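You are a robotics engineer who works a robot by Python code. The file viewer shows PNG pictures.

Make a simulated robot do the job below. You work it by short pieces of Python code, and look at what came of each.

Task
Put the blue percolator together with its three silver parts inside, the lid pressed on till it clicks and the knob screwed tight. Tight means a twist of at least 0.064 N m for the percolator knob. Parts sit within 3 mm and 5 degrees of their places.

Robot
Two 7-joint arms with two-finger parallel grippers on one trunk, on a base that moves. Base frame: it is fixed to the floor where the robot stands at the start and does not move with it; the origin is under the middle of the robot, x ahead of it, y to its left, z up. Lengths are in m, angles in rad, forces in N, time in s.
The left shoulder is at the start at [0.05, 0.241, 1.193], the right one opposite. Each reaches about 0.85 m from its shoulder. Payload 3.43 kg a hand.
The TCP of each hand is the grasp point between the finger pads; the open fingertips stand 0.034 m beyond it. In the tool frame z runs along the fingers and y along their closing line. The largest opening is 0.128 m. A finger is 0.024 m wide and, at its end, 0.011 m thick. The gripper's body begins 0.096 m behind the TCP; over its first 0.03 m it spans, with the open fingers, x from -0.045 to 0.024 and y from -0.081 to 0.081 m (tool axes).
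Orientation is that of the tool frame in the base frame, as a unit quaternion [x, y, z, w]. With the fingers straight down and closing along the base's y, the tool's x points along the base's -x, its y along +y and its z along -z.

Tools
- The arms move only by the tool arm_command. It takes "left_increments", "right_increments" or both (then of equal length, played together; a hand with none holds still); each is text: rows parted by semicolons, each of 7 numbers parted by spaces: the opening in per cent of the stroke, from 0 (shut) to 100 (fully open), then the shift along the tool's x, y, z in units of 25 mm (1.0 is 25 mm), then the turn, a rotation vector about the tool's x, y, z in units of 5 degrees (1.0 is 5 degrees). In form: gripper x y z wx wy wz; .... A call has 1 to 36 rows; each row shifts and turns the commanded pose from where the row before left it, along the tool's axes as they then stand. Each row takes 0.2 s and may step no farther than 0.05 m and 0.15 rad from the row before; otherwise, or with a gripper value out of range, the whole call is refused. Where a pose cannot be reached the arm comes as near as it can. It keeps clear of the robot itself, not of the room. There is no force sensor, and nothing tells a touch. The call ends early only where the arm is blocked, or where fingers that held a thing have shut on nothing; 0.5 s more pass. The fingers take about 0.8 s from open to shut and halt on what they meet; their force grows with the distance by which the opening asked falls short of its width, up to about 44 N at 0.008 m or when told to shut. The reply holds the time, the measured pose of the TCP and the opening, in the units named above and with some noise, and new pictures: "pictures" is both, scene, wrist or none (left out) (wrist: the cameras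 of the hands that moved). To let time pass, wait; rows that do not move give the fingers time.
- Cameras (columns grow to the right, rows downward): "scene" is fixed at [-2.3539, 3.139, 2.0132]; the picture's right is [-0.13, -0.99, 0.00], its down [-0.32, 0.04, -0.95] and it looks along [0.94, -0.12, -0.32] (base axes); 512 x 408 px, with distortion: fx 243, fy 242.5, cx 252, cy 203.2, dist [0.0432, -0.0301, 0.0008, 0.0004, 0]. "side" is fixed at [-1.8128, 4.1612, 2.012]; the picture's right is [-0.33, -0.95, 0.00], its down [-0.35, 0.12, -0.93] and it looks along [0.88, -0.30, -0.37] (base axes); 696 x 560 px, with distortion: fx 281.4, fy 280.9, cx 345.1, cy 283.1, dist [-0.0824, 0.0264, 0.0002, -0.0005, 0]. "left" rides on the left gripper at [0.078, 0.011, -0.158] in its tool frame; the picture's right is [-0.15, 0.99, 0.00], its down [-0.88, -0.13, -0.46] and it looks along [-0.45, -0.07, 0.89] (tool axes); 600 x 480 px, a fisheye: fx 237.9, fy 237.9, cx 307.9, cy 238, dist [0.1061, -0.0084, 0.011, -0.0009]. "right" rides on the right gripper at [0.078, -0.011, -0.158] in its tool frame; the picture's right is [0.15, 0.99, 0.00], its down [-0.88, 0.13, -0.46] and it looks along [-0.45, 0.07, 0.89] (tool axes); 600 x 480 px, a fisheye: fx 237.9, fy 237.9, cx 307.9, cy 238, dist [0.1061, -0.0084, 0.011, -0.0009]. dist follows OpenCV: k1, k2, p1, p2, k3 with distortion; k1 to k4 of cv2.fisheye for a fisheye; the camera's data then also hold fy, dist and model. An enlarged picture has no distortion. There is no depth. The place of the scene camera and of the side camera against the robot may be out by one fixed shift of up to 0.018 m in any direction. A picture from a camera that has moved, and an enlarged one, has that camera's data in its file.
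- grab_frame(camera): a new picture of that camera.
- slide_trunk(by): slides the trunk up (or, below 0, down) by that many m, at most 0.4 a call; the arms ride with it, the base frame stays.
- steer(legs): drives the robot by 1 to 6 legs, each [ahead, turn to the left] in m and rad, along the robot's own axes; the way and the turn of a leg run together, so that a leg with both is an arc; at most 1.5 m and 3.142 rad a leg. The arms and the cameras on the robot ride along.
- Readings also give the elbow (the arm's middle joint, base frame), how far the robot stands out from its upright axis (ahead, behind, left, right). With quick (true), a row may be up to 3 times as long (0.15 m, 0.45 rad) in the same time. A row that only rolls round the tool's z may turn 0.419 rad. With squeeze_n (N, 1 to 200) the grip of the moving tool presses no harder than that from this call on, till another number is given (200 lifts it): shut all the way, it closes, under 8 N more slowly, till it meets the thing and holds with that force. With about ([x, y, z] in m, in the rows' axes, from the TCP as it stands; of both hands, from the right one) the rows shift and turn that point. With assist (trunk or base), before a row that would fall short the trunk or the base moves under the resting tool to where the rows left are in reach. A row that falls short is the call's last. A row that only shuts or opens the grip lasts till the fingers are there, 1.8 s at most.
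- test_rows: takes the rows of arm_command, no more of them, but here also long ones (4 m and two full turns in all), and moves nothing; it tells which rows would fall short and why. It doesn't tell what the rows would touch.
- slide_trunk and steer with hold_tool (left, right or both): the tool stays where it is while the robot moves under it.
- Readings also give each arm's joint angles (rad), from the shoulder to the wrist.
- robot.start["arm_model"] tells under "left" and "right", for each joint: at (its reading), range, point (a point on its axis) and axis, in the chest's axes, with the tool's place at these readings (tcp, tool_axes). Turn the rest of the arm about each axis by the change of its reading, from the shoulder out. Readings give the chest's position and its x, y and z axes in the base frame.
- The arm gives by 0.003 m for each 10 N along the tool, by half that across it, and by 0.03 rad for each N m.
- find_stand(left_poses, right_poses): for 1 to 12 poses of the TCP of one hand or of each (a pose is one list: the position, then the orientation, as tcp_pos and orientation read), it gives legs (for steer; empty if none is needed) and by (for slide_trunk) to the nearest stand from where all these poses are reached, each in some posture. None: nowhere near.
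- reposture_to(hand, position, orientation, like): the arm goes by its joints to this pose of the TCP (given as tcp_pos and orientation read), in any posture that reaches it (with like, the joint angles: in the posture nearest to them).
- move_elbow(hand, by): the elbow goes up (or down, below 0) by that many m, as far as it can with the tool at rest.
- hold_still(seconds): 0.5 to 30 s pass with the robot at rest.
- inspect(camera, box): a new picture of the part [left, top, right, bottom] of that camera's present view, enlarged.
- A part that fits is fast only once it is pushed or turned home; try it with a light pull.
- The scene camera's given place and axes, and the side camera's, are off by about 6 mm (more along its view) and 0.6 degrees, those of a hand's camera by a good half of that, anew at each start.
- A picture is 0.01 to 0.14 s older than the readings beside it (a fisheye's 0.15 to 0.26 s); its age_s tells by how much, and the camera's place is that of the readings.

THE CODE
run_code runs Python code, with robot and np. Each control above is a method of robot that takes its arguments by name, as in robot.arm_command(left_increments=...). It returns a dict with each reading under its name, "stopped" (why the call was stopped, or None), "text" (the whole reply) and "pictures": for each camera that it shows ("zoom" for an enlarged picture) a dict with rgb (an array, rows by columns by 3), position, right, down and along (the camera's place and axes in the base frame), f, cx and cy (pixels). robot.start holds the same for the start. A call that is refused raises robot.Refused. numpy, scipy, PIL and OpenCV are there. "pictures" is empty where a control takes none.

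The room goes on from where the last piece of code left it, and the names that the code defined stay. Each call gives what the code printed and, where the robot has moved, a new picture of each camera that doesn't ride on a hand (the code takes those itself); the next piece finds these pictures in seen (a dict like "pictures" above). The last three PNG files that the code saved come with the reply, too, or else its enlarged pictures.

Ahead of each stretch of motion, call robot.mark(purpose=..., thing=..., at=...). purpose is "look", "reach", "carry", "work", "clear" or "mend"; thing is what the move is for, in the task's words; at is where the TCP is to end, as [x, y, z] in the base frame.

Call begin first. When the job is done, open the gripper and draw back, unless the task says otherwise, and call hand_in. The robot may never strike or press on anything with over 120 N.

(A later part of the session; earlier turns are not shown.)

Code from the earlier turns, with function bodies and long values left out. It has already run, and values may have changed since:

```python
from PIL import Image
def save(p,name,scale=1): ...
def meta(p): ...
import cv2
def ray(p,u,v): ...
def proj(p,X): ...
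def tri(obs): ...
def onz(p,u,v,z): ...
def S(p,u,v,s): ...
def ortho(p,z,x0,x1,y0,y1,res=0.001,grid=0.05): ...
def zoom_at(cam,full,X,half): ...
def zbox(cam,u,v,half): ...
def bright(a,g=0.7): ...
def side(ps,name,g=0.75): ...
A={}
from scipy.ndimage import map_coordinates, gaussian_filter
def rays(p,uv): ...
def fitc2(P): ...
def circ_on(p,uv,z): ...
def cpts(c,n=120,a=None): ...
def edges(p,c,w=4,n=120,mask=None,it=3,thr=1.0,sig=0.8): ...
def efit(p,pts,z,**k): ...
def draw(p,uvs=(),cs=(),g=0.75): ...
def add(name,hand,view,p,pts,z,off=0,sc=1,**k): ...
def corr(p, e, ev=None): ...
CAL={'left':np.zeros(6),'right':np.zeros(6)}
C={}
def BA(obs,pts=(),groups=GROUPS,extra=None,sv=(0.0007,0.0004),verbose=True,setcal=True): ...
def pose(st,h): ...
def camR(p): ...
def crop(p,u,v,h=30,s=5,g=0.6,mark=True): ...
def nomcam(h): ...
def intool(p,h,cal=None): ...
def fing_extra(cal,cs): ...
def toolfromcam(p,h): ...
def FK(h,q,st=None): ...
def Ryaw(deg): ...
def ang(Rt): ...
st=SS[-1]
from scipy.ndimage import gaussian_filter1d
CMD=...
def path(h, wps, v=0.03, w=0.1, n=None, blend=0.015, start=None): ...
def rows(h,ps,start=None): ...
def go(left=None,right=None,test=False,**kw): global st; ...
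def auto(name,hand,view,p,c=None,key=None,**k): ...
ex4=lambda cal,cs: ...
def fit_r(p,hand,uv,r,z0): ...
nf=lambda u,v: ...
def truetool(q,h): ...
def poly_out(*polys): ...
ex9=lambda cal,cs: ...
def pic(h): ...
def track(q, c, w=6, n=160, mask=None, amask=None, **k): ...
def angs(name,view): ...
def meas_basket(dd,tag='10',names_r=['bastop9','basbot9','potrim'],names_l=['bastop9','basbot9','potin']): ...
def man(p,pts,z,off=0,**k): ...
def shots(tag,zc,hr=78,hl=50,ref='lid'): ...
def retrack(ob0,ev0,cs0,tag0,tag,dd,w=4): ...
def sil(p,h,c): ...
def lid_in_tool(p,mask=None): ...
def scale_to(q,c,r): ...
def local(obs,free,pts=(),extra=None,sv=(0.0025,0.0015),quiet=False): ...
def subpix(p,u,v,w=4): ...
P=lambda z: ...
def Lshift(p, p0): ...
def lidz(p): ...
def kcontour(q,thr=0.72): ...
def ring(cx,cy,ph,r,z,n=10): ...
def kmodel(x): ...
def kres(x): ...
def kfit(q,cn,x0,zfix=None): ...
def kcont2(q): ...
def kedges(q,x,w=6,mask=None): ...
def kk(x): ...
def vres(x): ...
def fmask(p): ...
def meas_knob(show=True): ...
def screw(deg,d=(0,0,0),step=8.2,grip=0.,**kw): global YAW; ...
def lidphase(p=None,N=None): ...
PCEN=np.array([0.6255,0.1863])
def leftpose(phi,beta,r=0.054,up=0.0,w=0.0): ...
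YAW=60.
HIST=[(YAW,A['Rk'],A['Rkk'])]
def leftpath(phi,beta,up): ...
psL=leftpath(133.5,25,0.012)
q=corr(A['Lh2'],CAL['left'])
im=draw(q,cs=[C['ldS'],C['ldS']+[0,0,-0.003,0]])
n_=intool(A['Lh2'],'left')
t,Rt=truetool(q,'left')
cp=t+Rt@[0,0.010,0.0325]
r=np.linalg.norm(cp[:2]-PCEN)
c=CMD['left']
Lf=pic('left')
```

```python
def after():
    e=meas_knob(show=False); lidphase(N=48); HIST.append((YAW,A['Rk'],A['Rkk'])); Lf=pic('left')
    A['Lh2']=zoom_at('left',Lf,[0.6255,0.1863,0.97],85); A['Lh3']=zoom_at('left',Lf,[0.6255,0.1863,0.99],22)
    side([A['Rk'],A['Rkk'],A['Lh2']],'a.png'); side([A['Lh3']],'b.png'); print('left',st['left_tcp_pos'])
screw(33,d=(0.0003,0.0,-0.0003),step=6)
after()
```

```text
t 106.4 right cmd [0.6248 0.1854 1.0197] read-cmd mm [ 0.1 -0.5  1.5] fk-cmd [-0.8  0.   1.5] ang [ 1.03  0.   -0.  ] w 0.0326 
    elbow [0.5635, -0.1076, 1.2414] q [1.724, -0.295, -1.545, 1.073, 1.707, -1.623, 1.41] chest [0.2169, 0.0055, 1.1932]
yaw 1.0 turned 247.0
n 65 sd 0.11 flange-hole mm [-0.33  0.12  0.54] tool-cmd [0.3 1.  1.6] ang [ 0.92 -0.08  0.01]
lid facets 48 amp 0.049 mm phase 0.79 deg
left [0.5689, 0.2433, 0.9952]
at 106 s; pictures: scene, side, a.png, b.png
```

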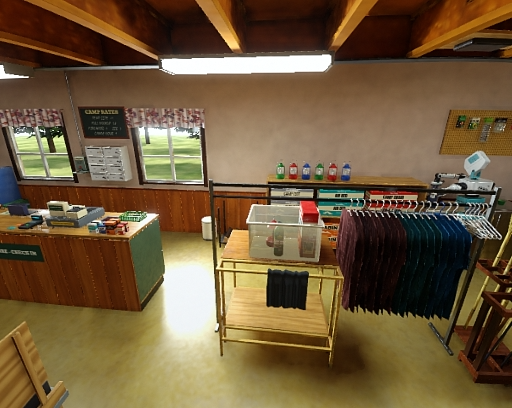

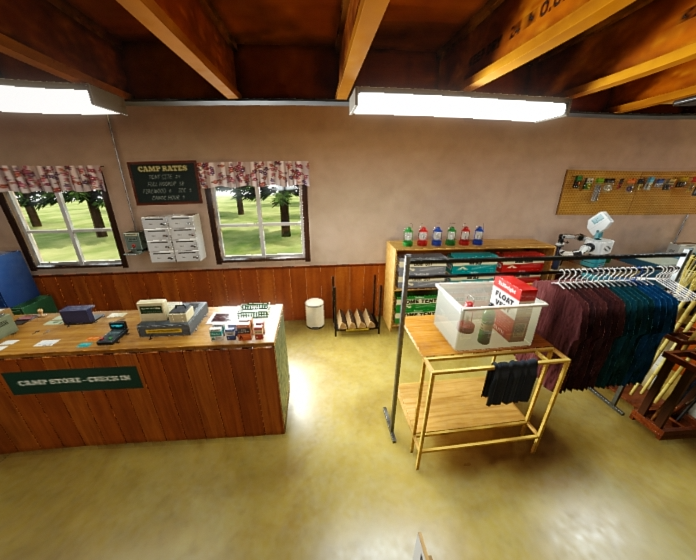

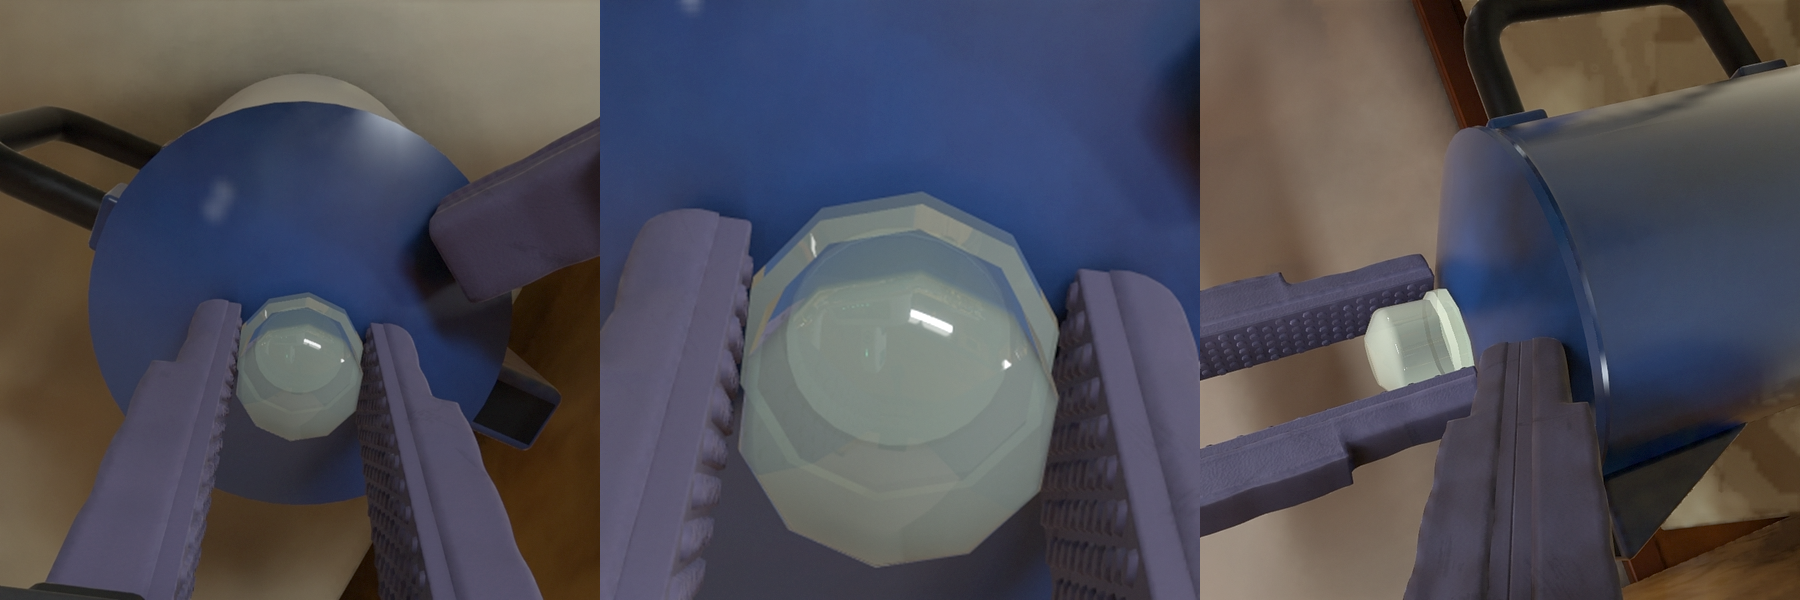

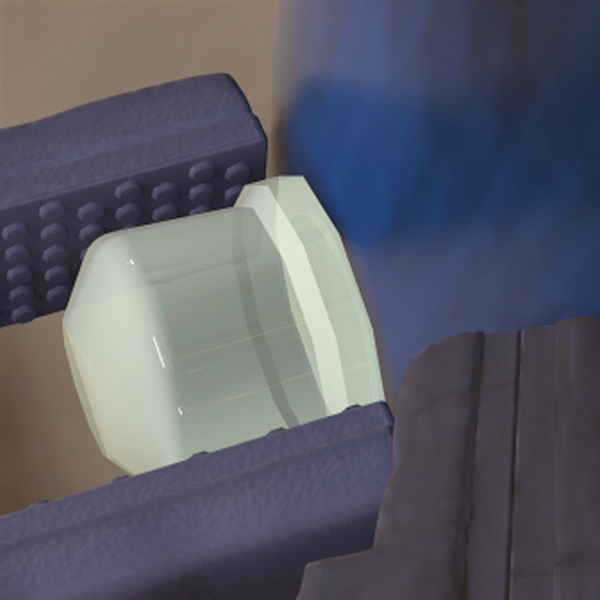

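```python
def line_edge(p,a,b,w=4):
    im=gaussian_filter(np.asarray(p['rgb'],float)[...,1],0.8); a=np.array(a,float);b=np.array(b,float); Ln=np.linalg.norm(b-a); t=(b-a)/Ln; n=np.array([t[1],-t[0]]); n*=np.sign(n@(a-[300,380]))
    s=np.arange(-w,w+.01,.1); P_=[]
    for k in np.arange(8,Ln-8,1.5):
        q=a+t*k+s[:,None]*n; g=map_coordinates(im,[q[:,1]-.7*n[1],q[:,0]-.7*n[0]],order=3,prefilter=False)-map_coordinates(im,[q[:,1]+.7*n[1],q[:,0]+.7*n[0]],order=3,prefilter=False); P_.append(q[g.argmax()])
    P_=np.array(P_); c=P_.mean(0); d=np.linalg.svd(P_-c)[2][1]; return d,d@c
def vert(p,a,b,c):
    l1,l2=line_edge(p,a,b),line_edge(p,b,c); return np.linalg.solve([l1[0],l2[0]],[l1[1],l2[1]])
def twist(p):
    v1=vert(p,(222,207),(322,191),(413,234)); v2=vert(p,(190,531),(277,567),(370,555)); return v1,v2,np.degrees(np.arctan2(*(v1-v2)*[1,-1]))
for y,_,p in HIST: print(y,twist(p))
```

```text
60.0 (array([322.0574, 191.0106]), array([274.5359, 567.0014]), np.float64(7.203422865017637))
34.0 (array([321.7749, 190.8549]), array([274.2951, 566.6171]), np.float64(7.2014972185244295))
1.0 (array([321.7202, 191.052 ]), array([274.6537, 567.0682]), np.float64(7.13468022256824))
at 106 s; pictures: none, as the robot has not moved
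```

```python
A['Lrim0']=zbox('left',335,205,22)
screw(33,d=(0.0002,0.0,-0.0003),step=6)
after(); print(twist(A['Rkk'])); A['Lrim1']=zbox('left',335,205,22); side([A['Lh3'],A['Lrim0'],A['Lrim1']],'b.png')
```

```text
t 108.3 right cmd [0.625  0.1854 1.0194] read-cmd mm [-1.4 -0.9  1. ] fk-cmd [-1.9  0.7  1.2] ang [-32.05  -0.44  -0.13] w 0.0326 
    elbow [0.5626, -0.1059, 1.2438] q [1.74, -0.297, -1.567, 1.075, 1.73, -1.607, 1.988] chest [0.2168, 0.0055, 1.1929]
yaw -32.0 turned 280.0
n 66 sd 0.07 flange-hole mm [-0.64  0.35  0.07] tool-cmd [-0.4  1.3  1.5] ang [-32.19  -0.41  -0.07]
lid facets 48 amp 0.038 mm phase 0.84 deg
left [0.5689, 0.2433, 0.9952]
(array([321.8813, 191.1726]), array([275.4268, 566.9315]), np.float64(7.0476300078299445))
at 108 s; pictures: scene, side, a.png, b.png
```

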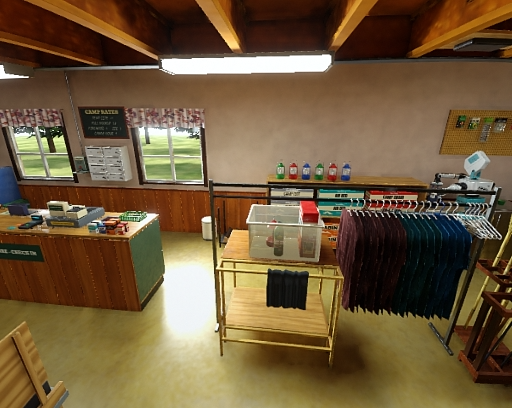

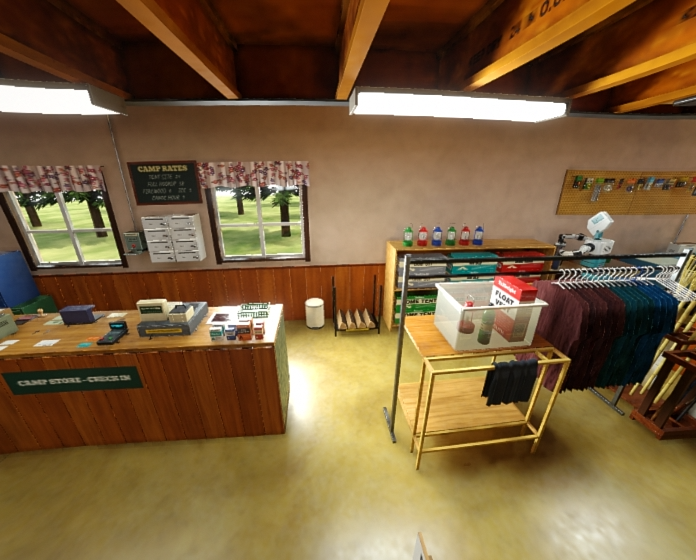

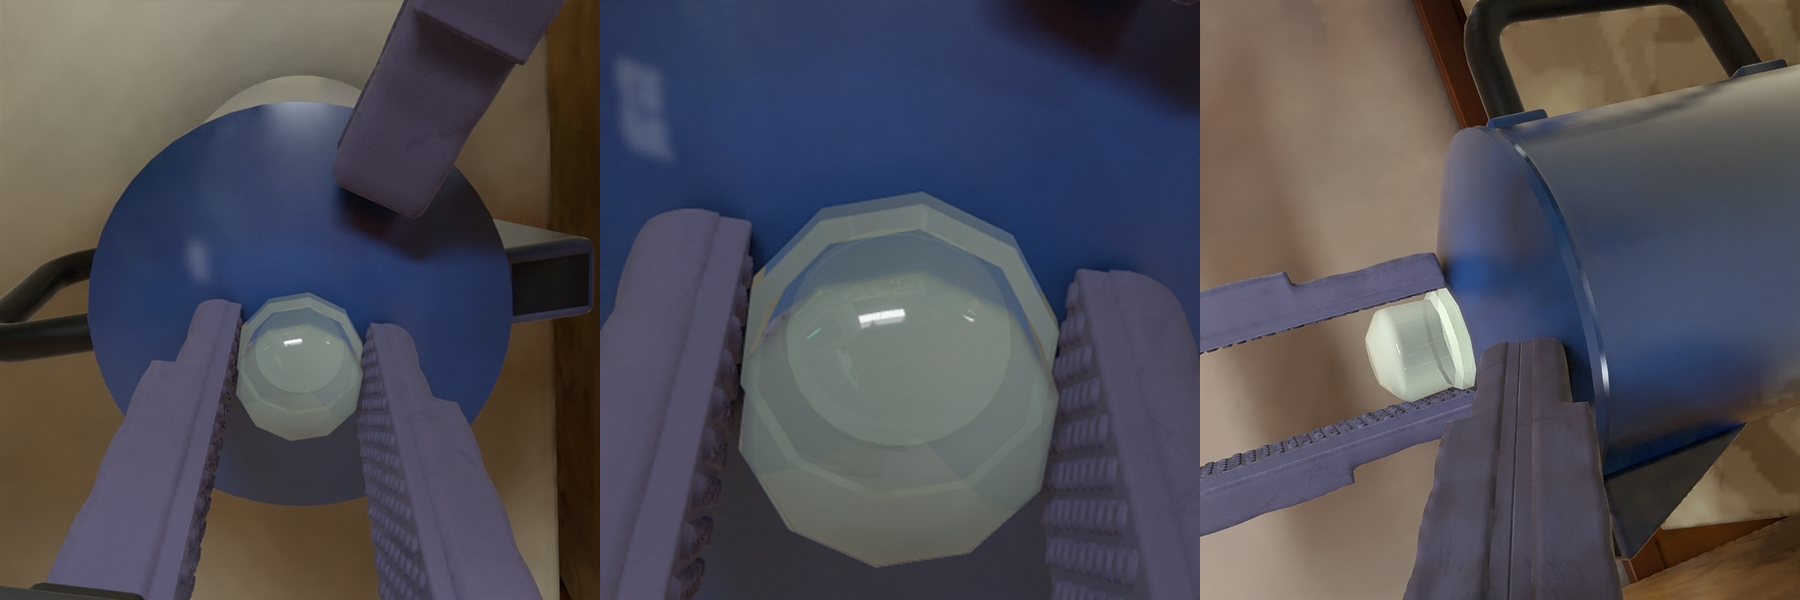

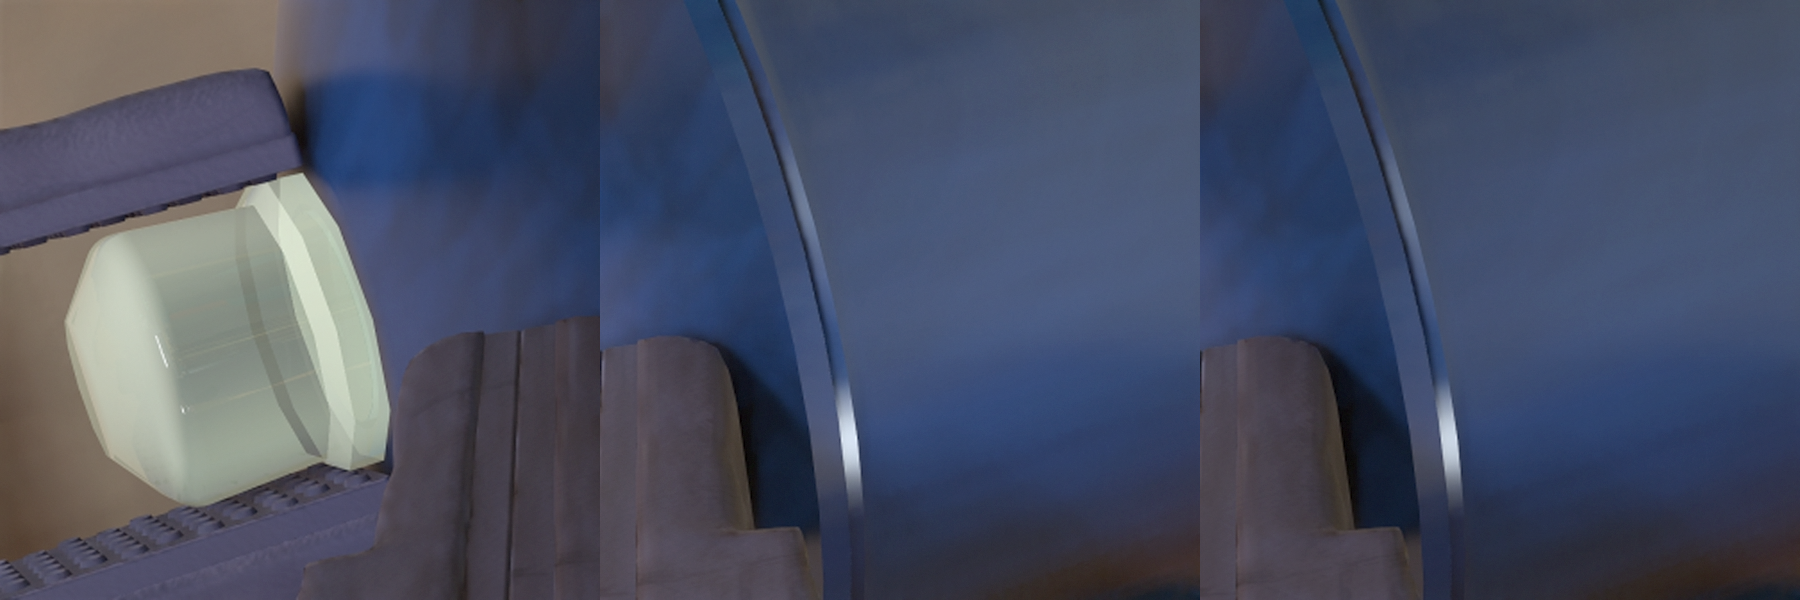

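```python
screw(28,d=(0.0003,-0.0002,-0.0002),step=6)
after(); print(twist(A['Rkk'])); A['Lrim2']=zbox('left',335,205,22); side([A['Lh3'],A['Lrim1'],A['Lrim2']],'b.png')
```

```text
t 109.7 right cmd [0.6253 0.1852 1.0192] read-cmd mm [-1.6 -0.5  1. ] fk-cmd [-0.  -0.5  1.6] ang [-59.59  -0.06   0.1 ] w 0.0327 
    elbow [0.5583, -0.1073, 1.2495] q [1.765, -0.298, -1.599, 1.066, 1.777, -1.587, 2.457] chest [0.2185, 0.0044, 1.1921]
yaw -60.0 turned 308.0
n 66 sd 0.06 flange-hole mm [-0.3   0.65  0.17] tool-cmd [-0.1  1.7  1.8] ang [-59.69  -0.01   0.03]
lid facets 48 amp 0.041 mm phase 6.00 deg
left [0.569, 0.2432, 0.9952]
(array([320.7858, 191.5313]), array([275.7825, 567.5021]), np.float64(6.825757818642439))
at 110 s; pictures: scene, side, a.png, b.png
```

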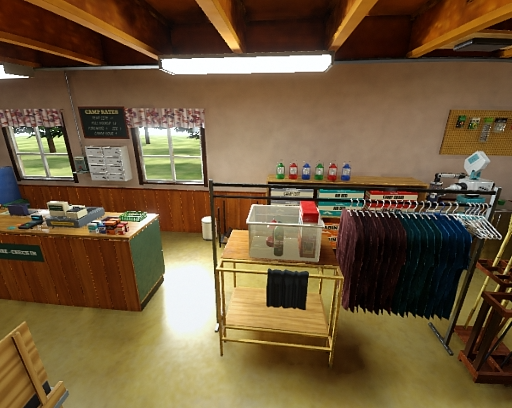

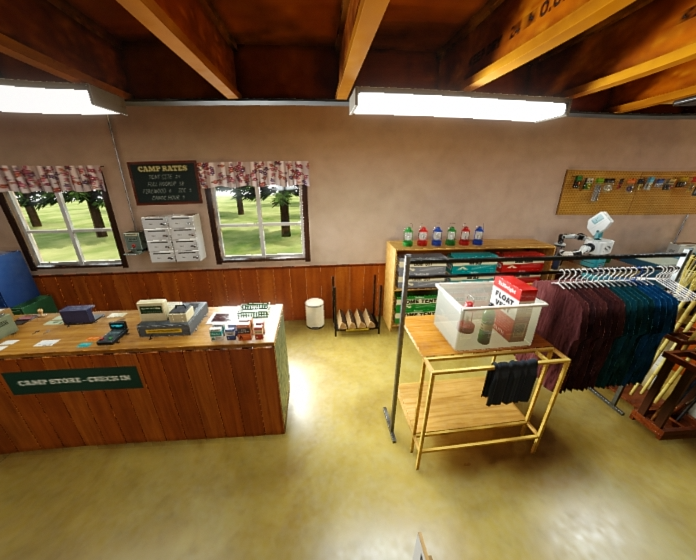

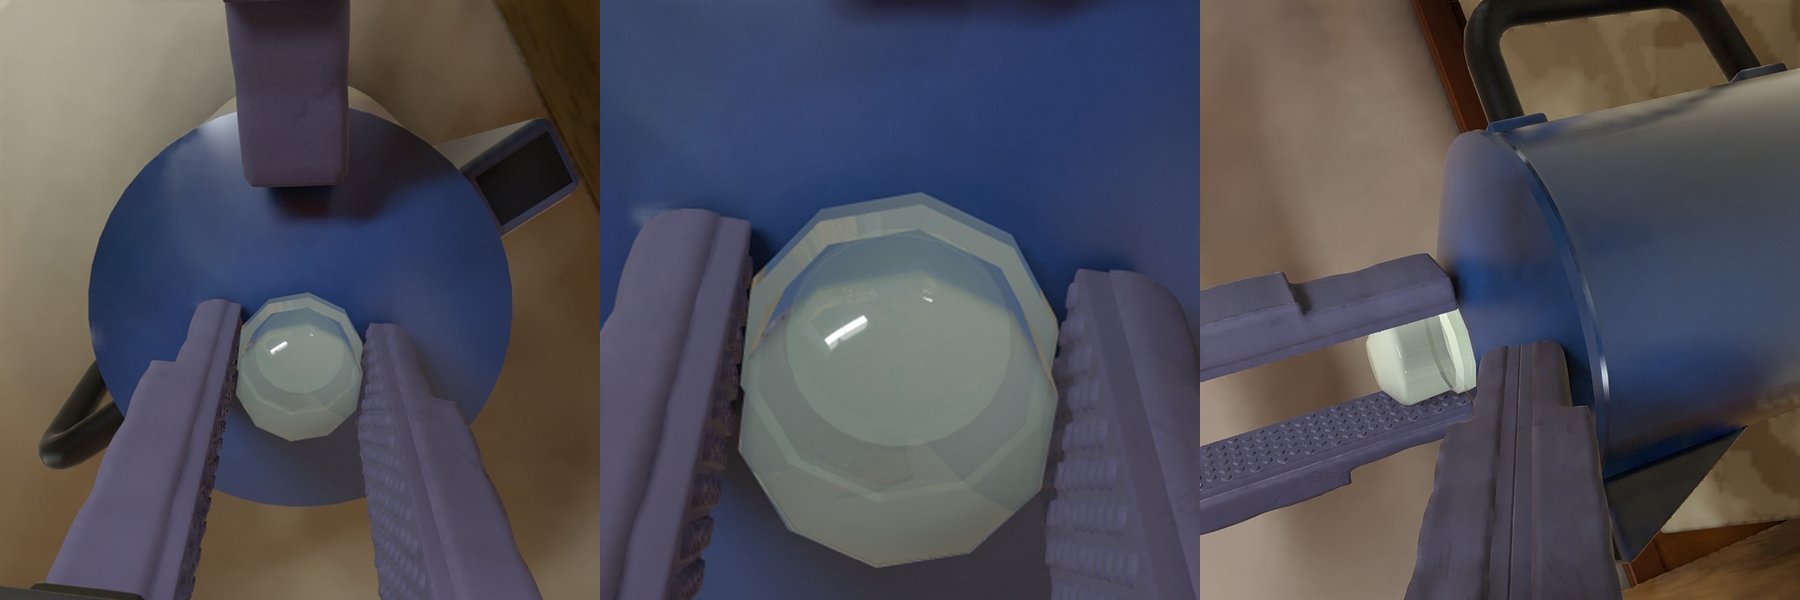

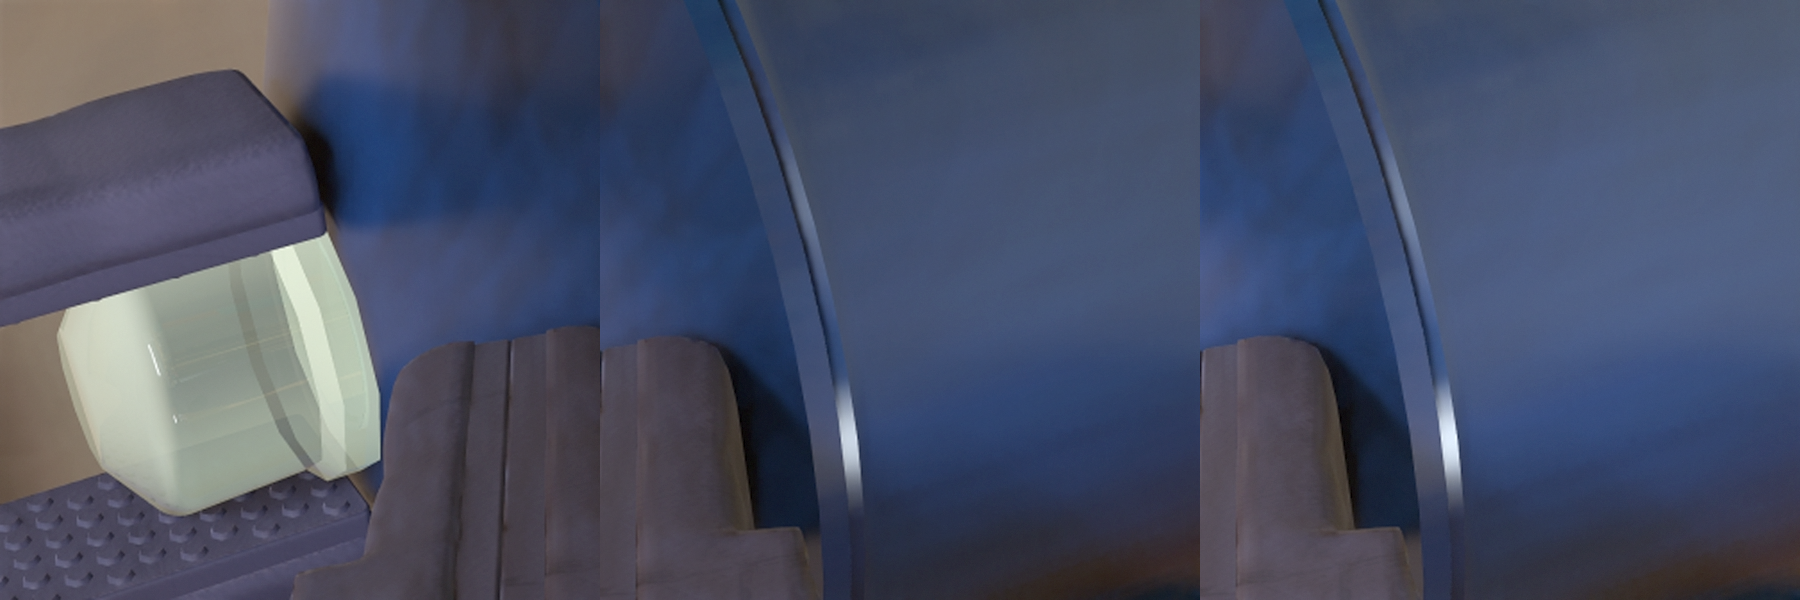

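```python
def rimprof(p):
    im=gaussian_filter(np.asarray(p['rgb'],float),(1.5,0.7,0)); vs=np.arange(10,500); g0=np.polyfit([0,100,220,340,450,590],[85,127,168,196,212,220],3); out=[]
    for v in vs:
        u0=int(np.polyval(g0,v)); seg=im[v,u0-9:u0+10]; g=np.linalg.norm(np.diff(seg,axis=0),axis=1); i=np.clip(g.argmax(),1,len(g)-2)
        out.append(u0-9+i+0.5*(g[i-1]-g[i+1])/(g[i-1]-2*g[i]+g[i+1]+1e-9))
    out=np.array(out); ok=np.ones(len(vs),bool)
    for k in range(4): f=np.polyfit(vs[ok],out[ok],3); e=out-np.polyval(f,vs); ok=abs(e)<max(1.2,2.5*np.median(abs(e))*1.48)
    return vs,np.where(ok,e,0)
cv=np.full((450,1000,3),255,np.uint8)
for i,k in enumerate(['Lrim0','Lrim1','Lrim2']):
    vs,e=rimprof(A[k]); cv2.polylines(cv,[np.c_[vs*2,75+150*i-e*60].astype(np.int32)],False,(0,0,0),1)
Image.fromarray(cv).save('a.png')
```

```text
at 110 s; pictures: a.png
```

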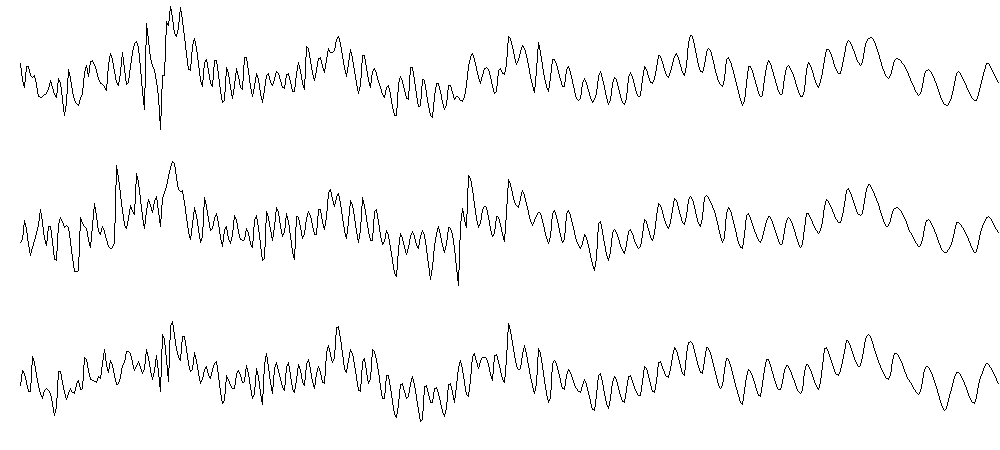

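```python
screw(24,d=(0.0,-0.0003,-0.0001),step=5)
after(); A['Lrim3']=zbox('left',335,205,22); side([A['Lh3'],A['Lrim2'],A['Lrim3']],'b.png')
print(twist(A['Rkk']))
cv=np.full((450,1000,3),255,np.uint8)
for i,k in enumerate(['Lrim1','Lrim2','Lrim3']):
    vs,e=rimprof(A[k]); cv2.polylines(cv,[np.c_[vs*2,75+150*i-gaussian_filter1d(e,4)*90].astype(np.int32)],False,(0,0,0),1)
Image.fromarray(cv).save('c.png')
```

```text
t 111.7 right cmd [0.6253 0.1849 1.0191] read-cmd mm [-1.4 -0.7  1.6] fk-cmd [ 0.5 -1.3  2. ] ang [-83.51  -0.23   0.26] w 0.0325 
    elbow [0.5604, -0.1121, 1.2496] q [1.768, -0.291, -1.602, 1.077, 1.778, -1.58, 2.88] chest [0.2184, 0.0043, 1.1922]
yaw -84.0 turned 332.0
n 73 sd 0.07 flange-hole mm [-0.07  0.72  0.57] tool-cmd [0.  1.9 2.3] ang [-83.69  -0.19   0.36]
lid facets 48 amp 0.055 mm phase 0.79 deg
left [0.5692, 0.2432, 0.9952]
(array([332.3158, 193.0609]), array([265.571 , 564.1912]), np.float64(10.195192825270727))
at 112 s; pictures: scene, side, a.png, b.png, c.png
```

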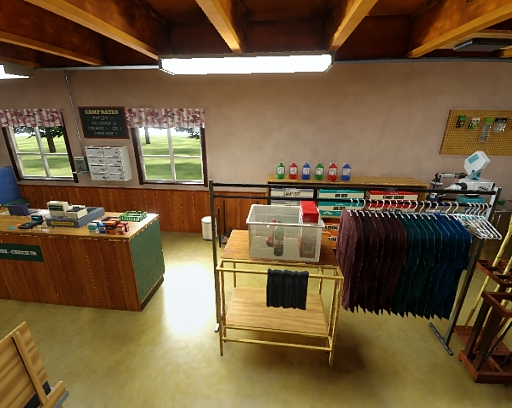

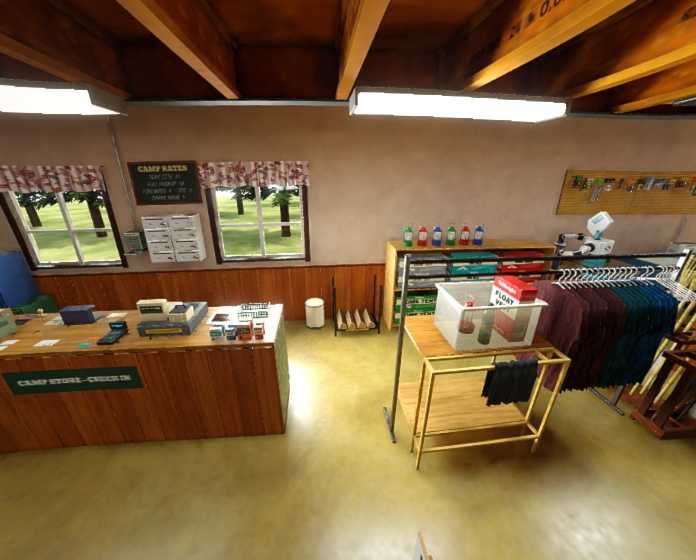

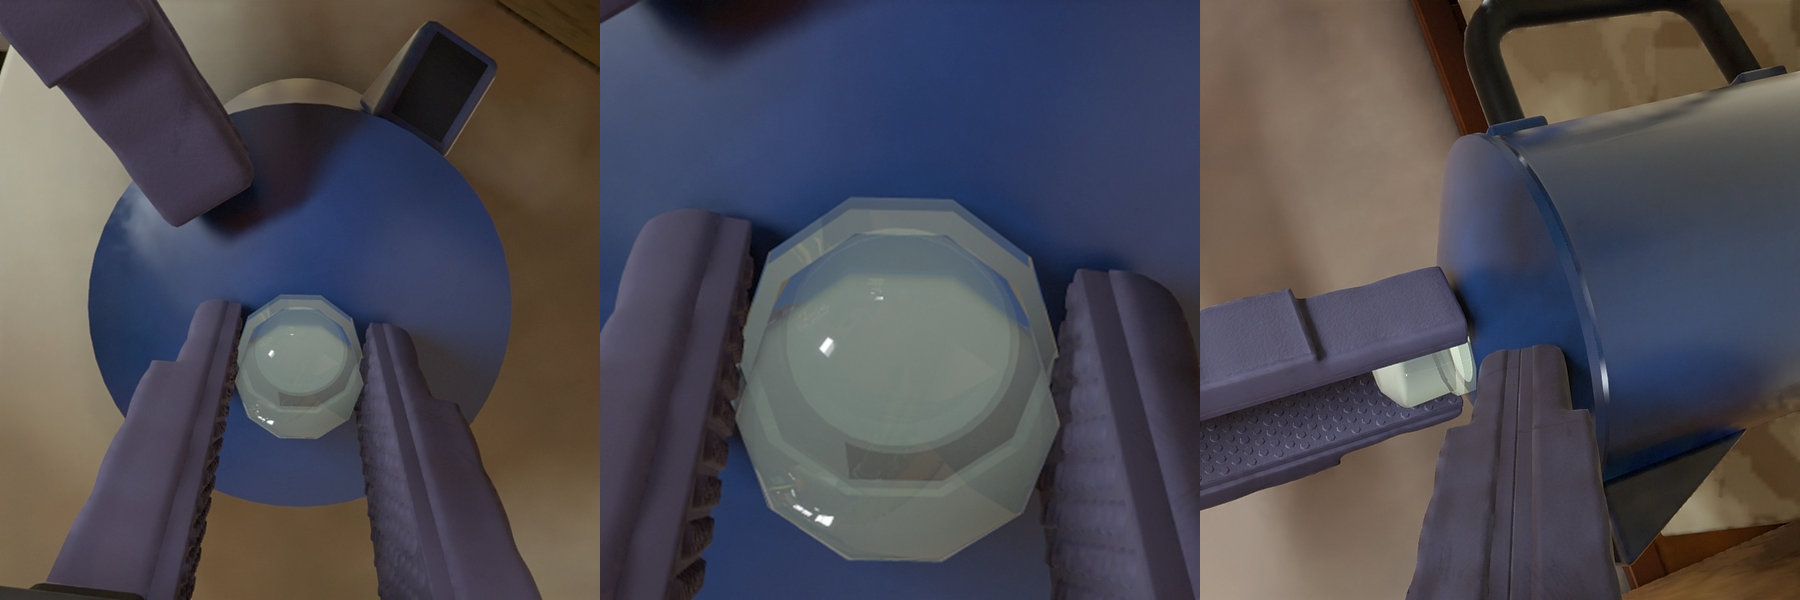

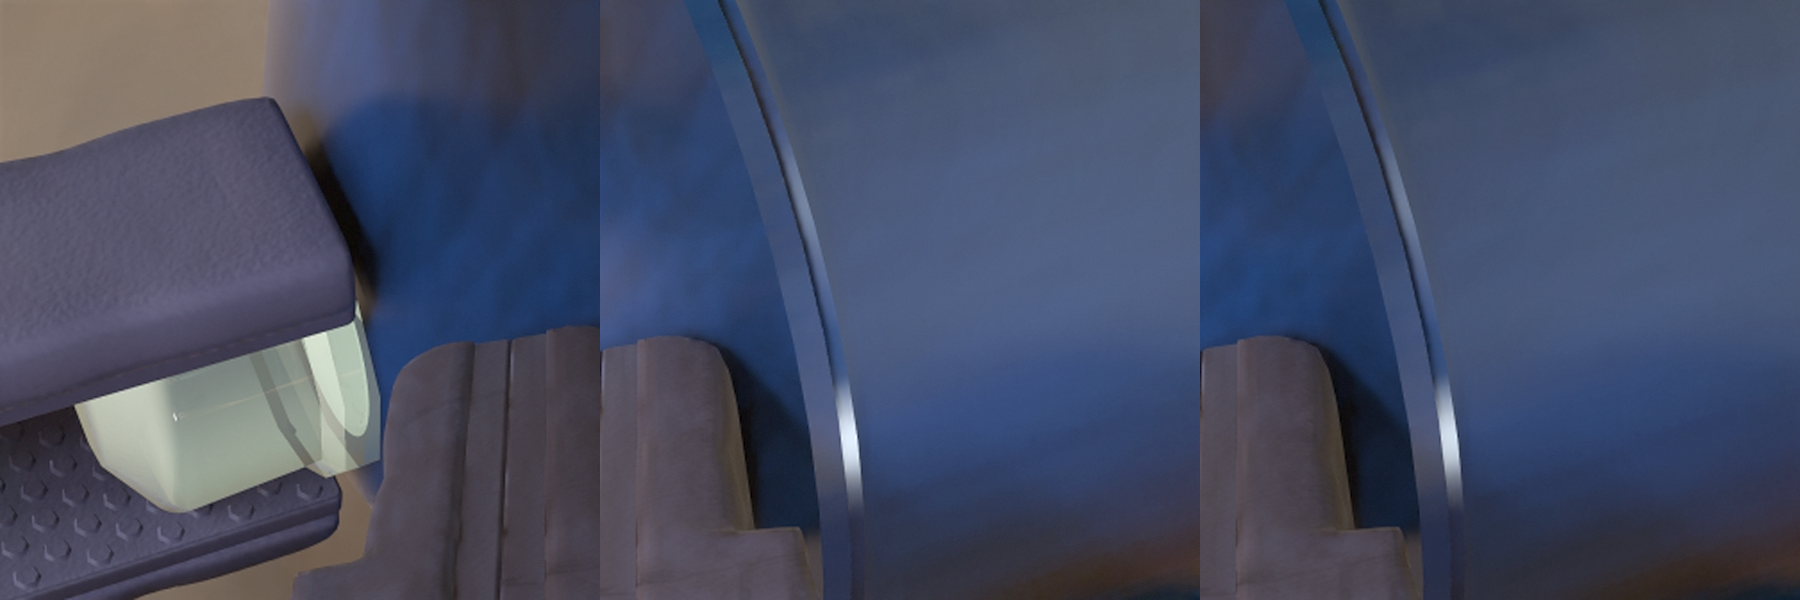

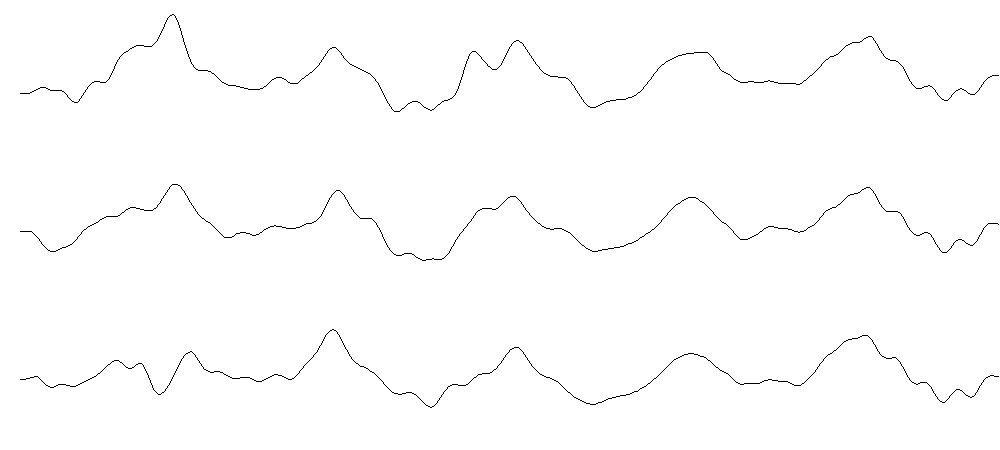

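```python
back=[(CMD['left'][0]+[0,0,0.010],CMD['left'][1],0.)]+[(p_[0],p_[1],g) for p_,g in zip([psL[i] for i in (11,10,9,8,7,6,5,4,3)],(0,0,0,8,16,24,32,38,40))]
go(left=back,test=True)
robot.mark(purpose='clear',thing='percolator lid',at=[float(x) for x in back[-1][0]])
go(left=back)
Lf=pic('left'); u,v=proj(Lf,[0.6255,0.1863,0.90])[0]; LB2=[int(u-80),int(v-80),int(u+80),int(v+80)]
u,v=proj(Lf,[0.568,0.205,0.963])[0]; LB3=[int(u-18),int(v-18),int(u+18),int(v+18)]
A['P0']=robot.inspect(camera='left',box=LB2)['pictures']['zoom']; A['P0s']=robot.inspect(camera='left',box=LB3)['pictures']['zoom']
A['S0']=robot.inspect(camera='scene',box=[420,188,450,212])['pictures']['zoom']
side([A['P0'],A['P0s']],'a.png'); save(A['S0'],'b.png',2)
```

```text
every row is in reach
t 114.5 left cmd [0.4991 0.3065 1.0885] read-cmd mm [-1.  -0.2  1. ] fk-cmd [-0.4 -0.7  0.6] ang [ 31.81 -11.06 -13.89] w 0.0519 
    elbow [0.2574, 0.5579, 1.2066] q [1.922, 1.574, -1.388, 2.4, -1.145, 1.614, -1.714] chest [0.2185, 0.0048, 1.1931]
at 115 s; pictures: scene, side, a.png, b.png
```

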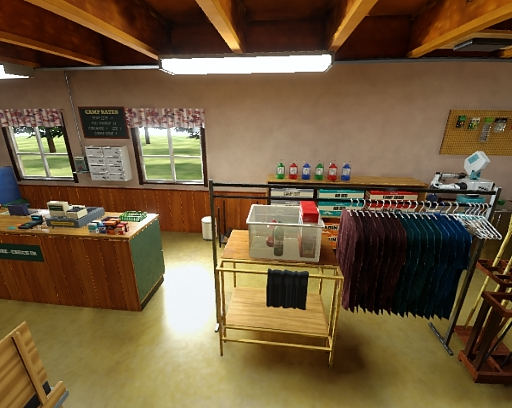

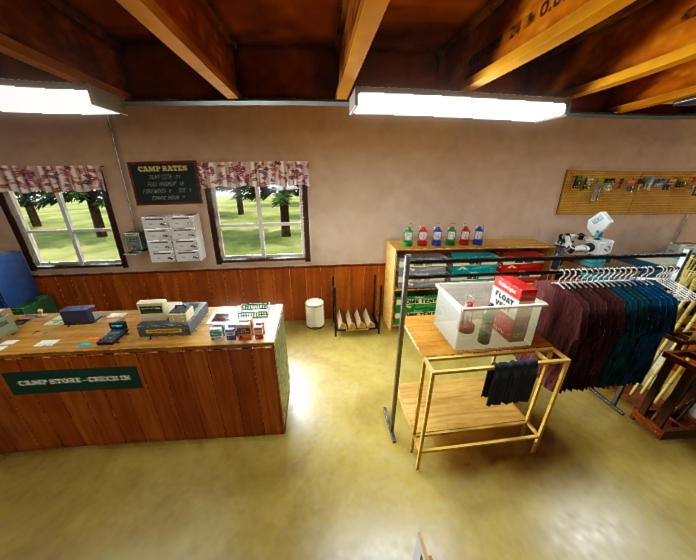

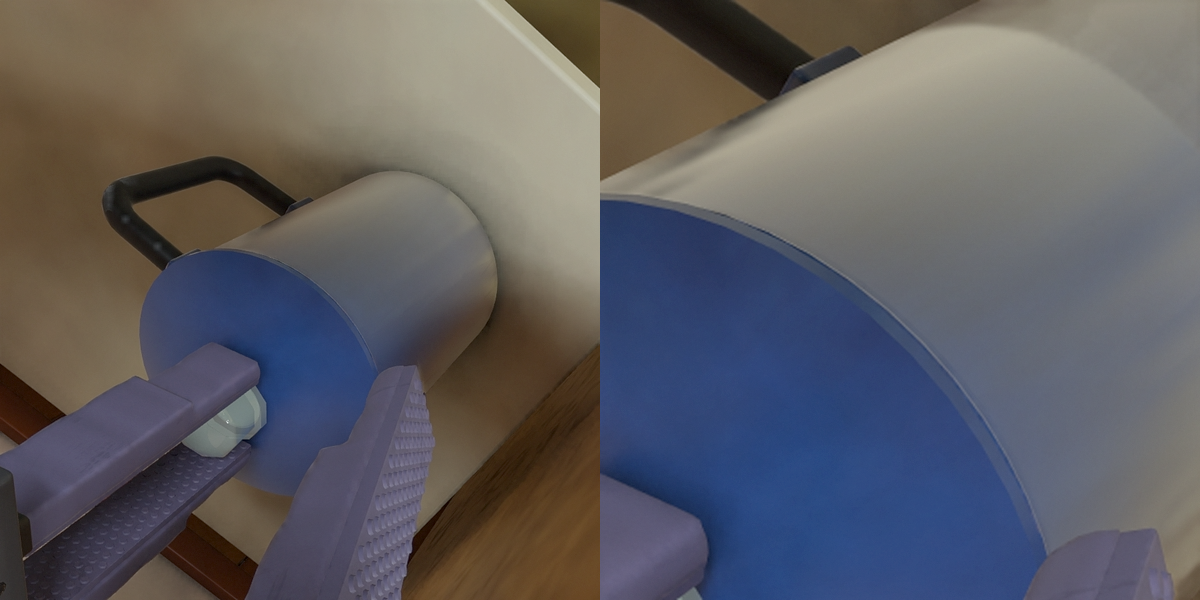

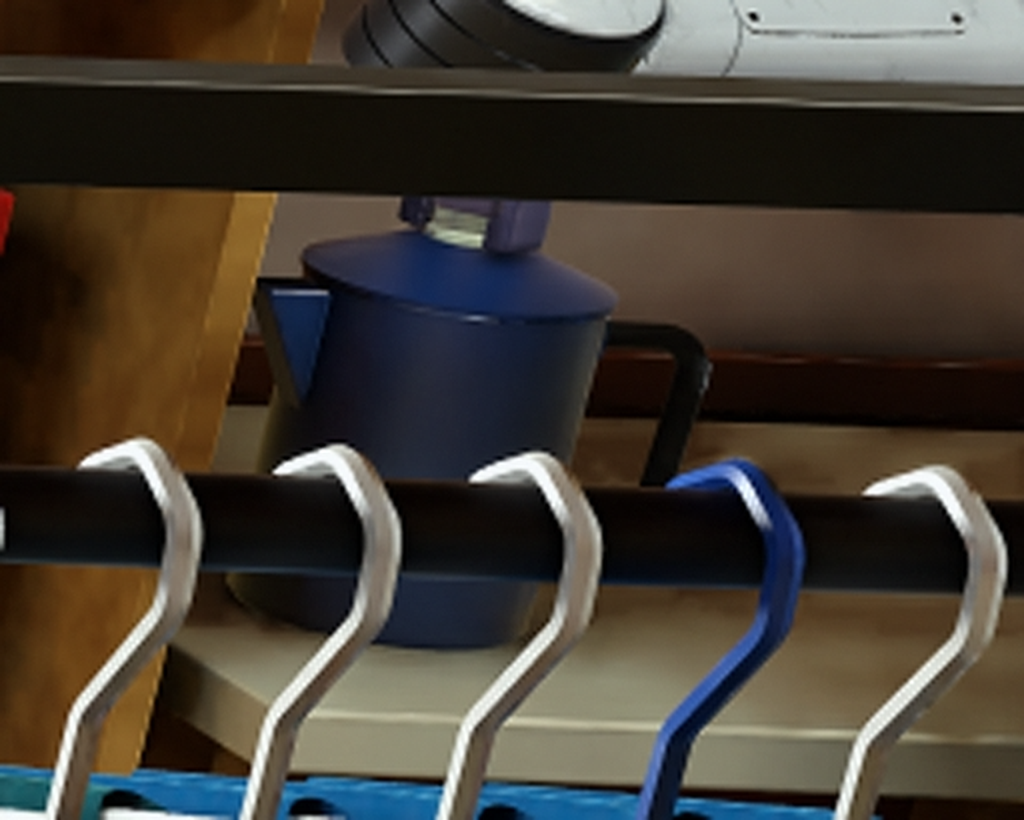

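```python
robot.mark(purpose='work',thing='percolator lid',at=[0.6253,0.1849,1.025])
c=CMD['right']; PB=c[0].copy()
go(right=[(PB+[-0.0003,0.0003,dz],c[1],0.) for dz in (0.002,0.0035,0.005,0.006)])
A['P1']=robot.inspect(camera='left',box=LB2)['pictures']['zoom']; A['P1s']=robot.inspect(camera='left',box=LB3)['pictures']['zoom']
A['S1']=robot.inspect(camera='scene',box=[420,188,450,212])['pictures']['zoom']
def shift(a,b,box):
    g=lambda p: cv2.GaussianBlur(np.asarray(p['rgb'],np.float32).mean(2),(0,0),1.0)
    m=np.zeros(g(a).shape,np.uint8); m[box[1]:box[3],box[0]:box[2]]=1
    return cv2.findTransformECC(g(a),g(b),np.eye(2,3,dtype=np.float32),cv2.MOTION_TRANSLATION,(3,100,1e-6),m,1)[1][:,2]
mmpp=1e3*((np.array([0.6255,0.186,0.96])-A['S0']['position'])@A['S0']['along'])/A['S0']['f']
for nm,bx in (('handle',(310,155,362,225)),('spout',(128,135,170,200)),('lid',(275,120,315,158)),('hanger',(100,215,300,300))): print(nm,np.round(shift(A['S0'],A['S1'],bx)*mmpp,2),'mm (right, down)')
e=meas_knob(show=False)
side([A['P0s'],A['P1s']],'a.png'); Image.fromarray(np.concatenate([A['S0']['rgb'],A['S1']['rgb']],1).astype(np.uint8)).resize((1740,697),Image.BICUBIC).save('b.png')
```

```text
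t 115.4 right cmd [0.625  0.1852 1.0251] read-cmd mm [ 1.6 -0.2 -2.8] fk-cmd [ 2.1 -0.4 -2.7] ang [-83.84   0.09   0.08] w 0.0325 
    elbow [0.5609, -0.1102, 1.2481] q [1.77, -0.291, -1.599, 1.075, 1.778, -1.583, 2.883] chest [0.2196, 0.0056, 1.1927]
handle [-0.53 -0.13] mm (right, down)
spout [-0.24 -0.53] mm (right, down)
lid [-0.89 -0.35] mm (right, down)
hanger [-0.02 -0.01] mm (right, down)
n 74 sd 0.09 flange-hole mm [0.07 0.77 0.58] tool-cmd [ 0.6  1.7 -3.7] ang [-83.9  -0.    0.2]
at 115 s; pictures: scene, side, a.png, b.png
```

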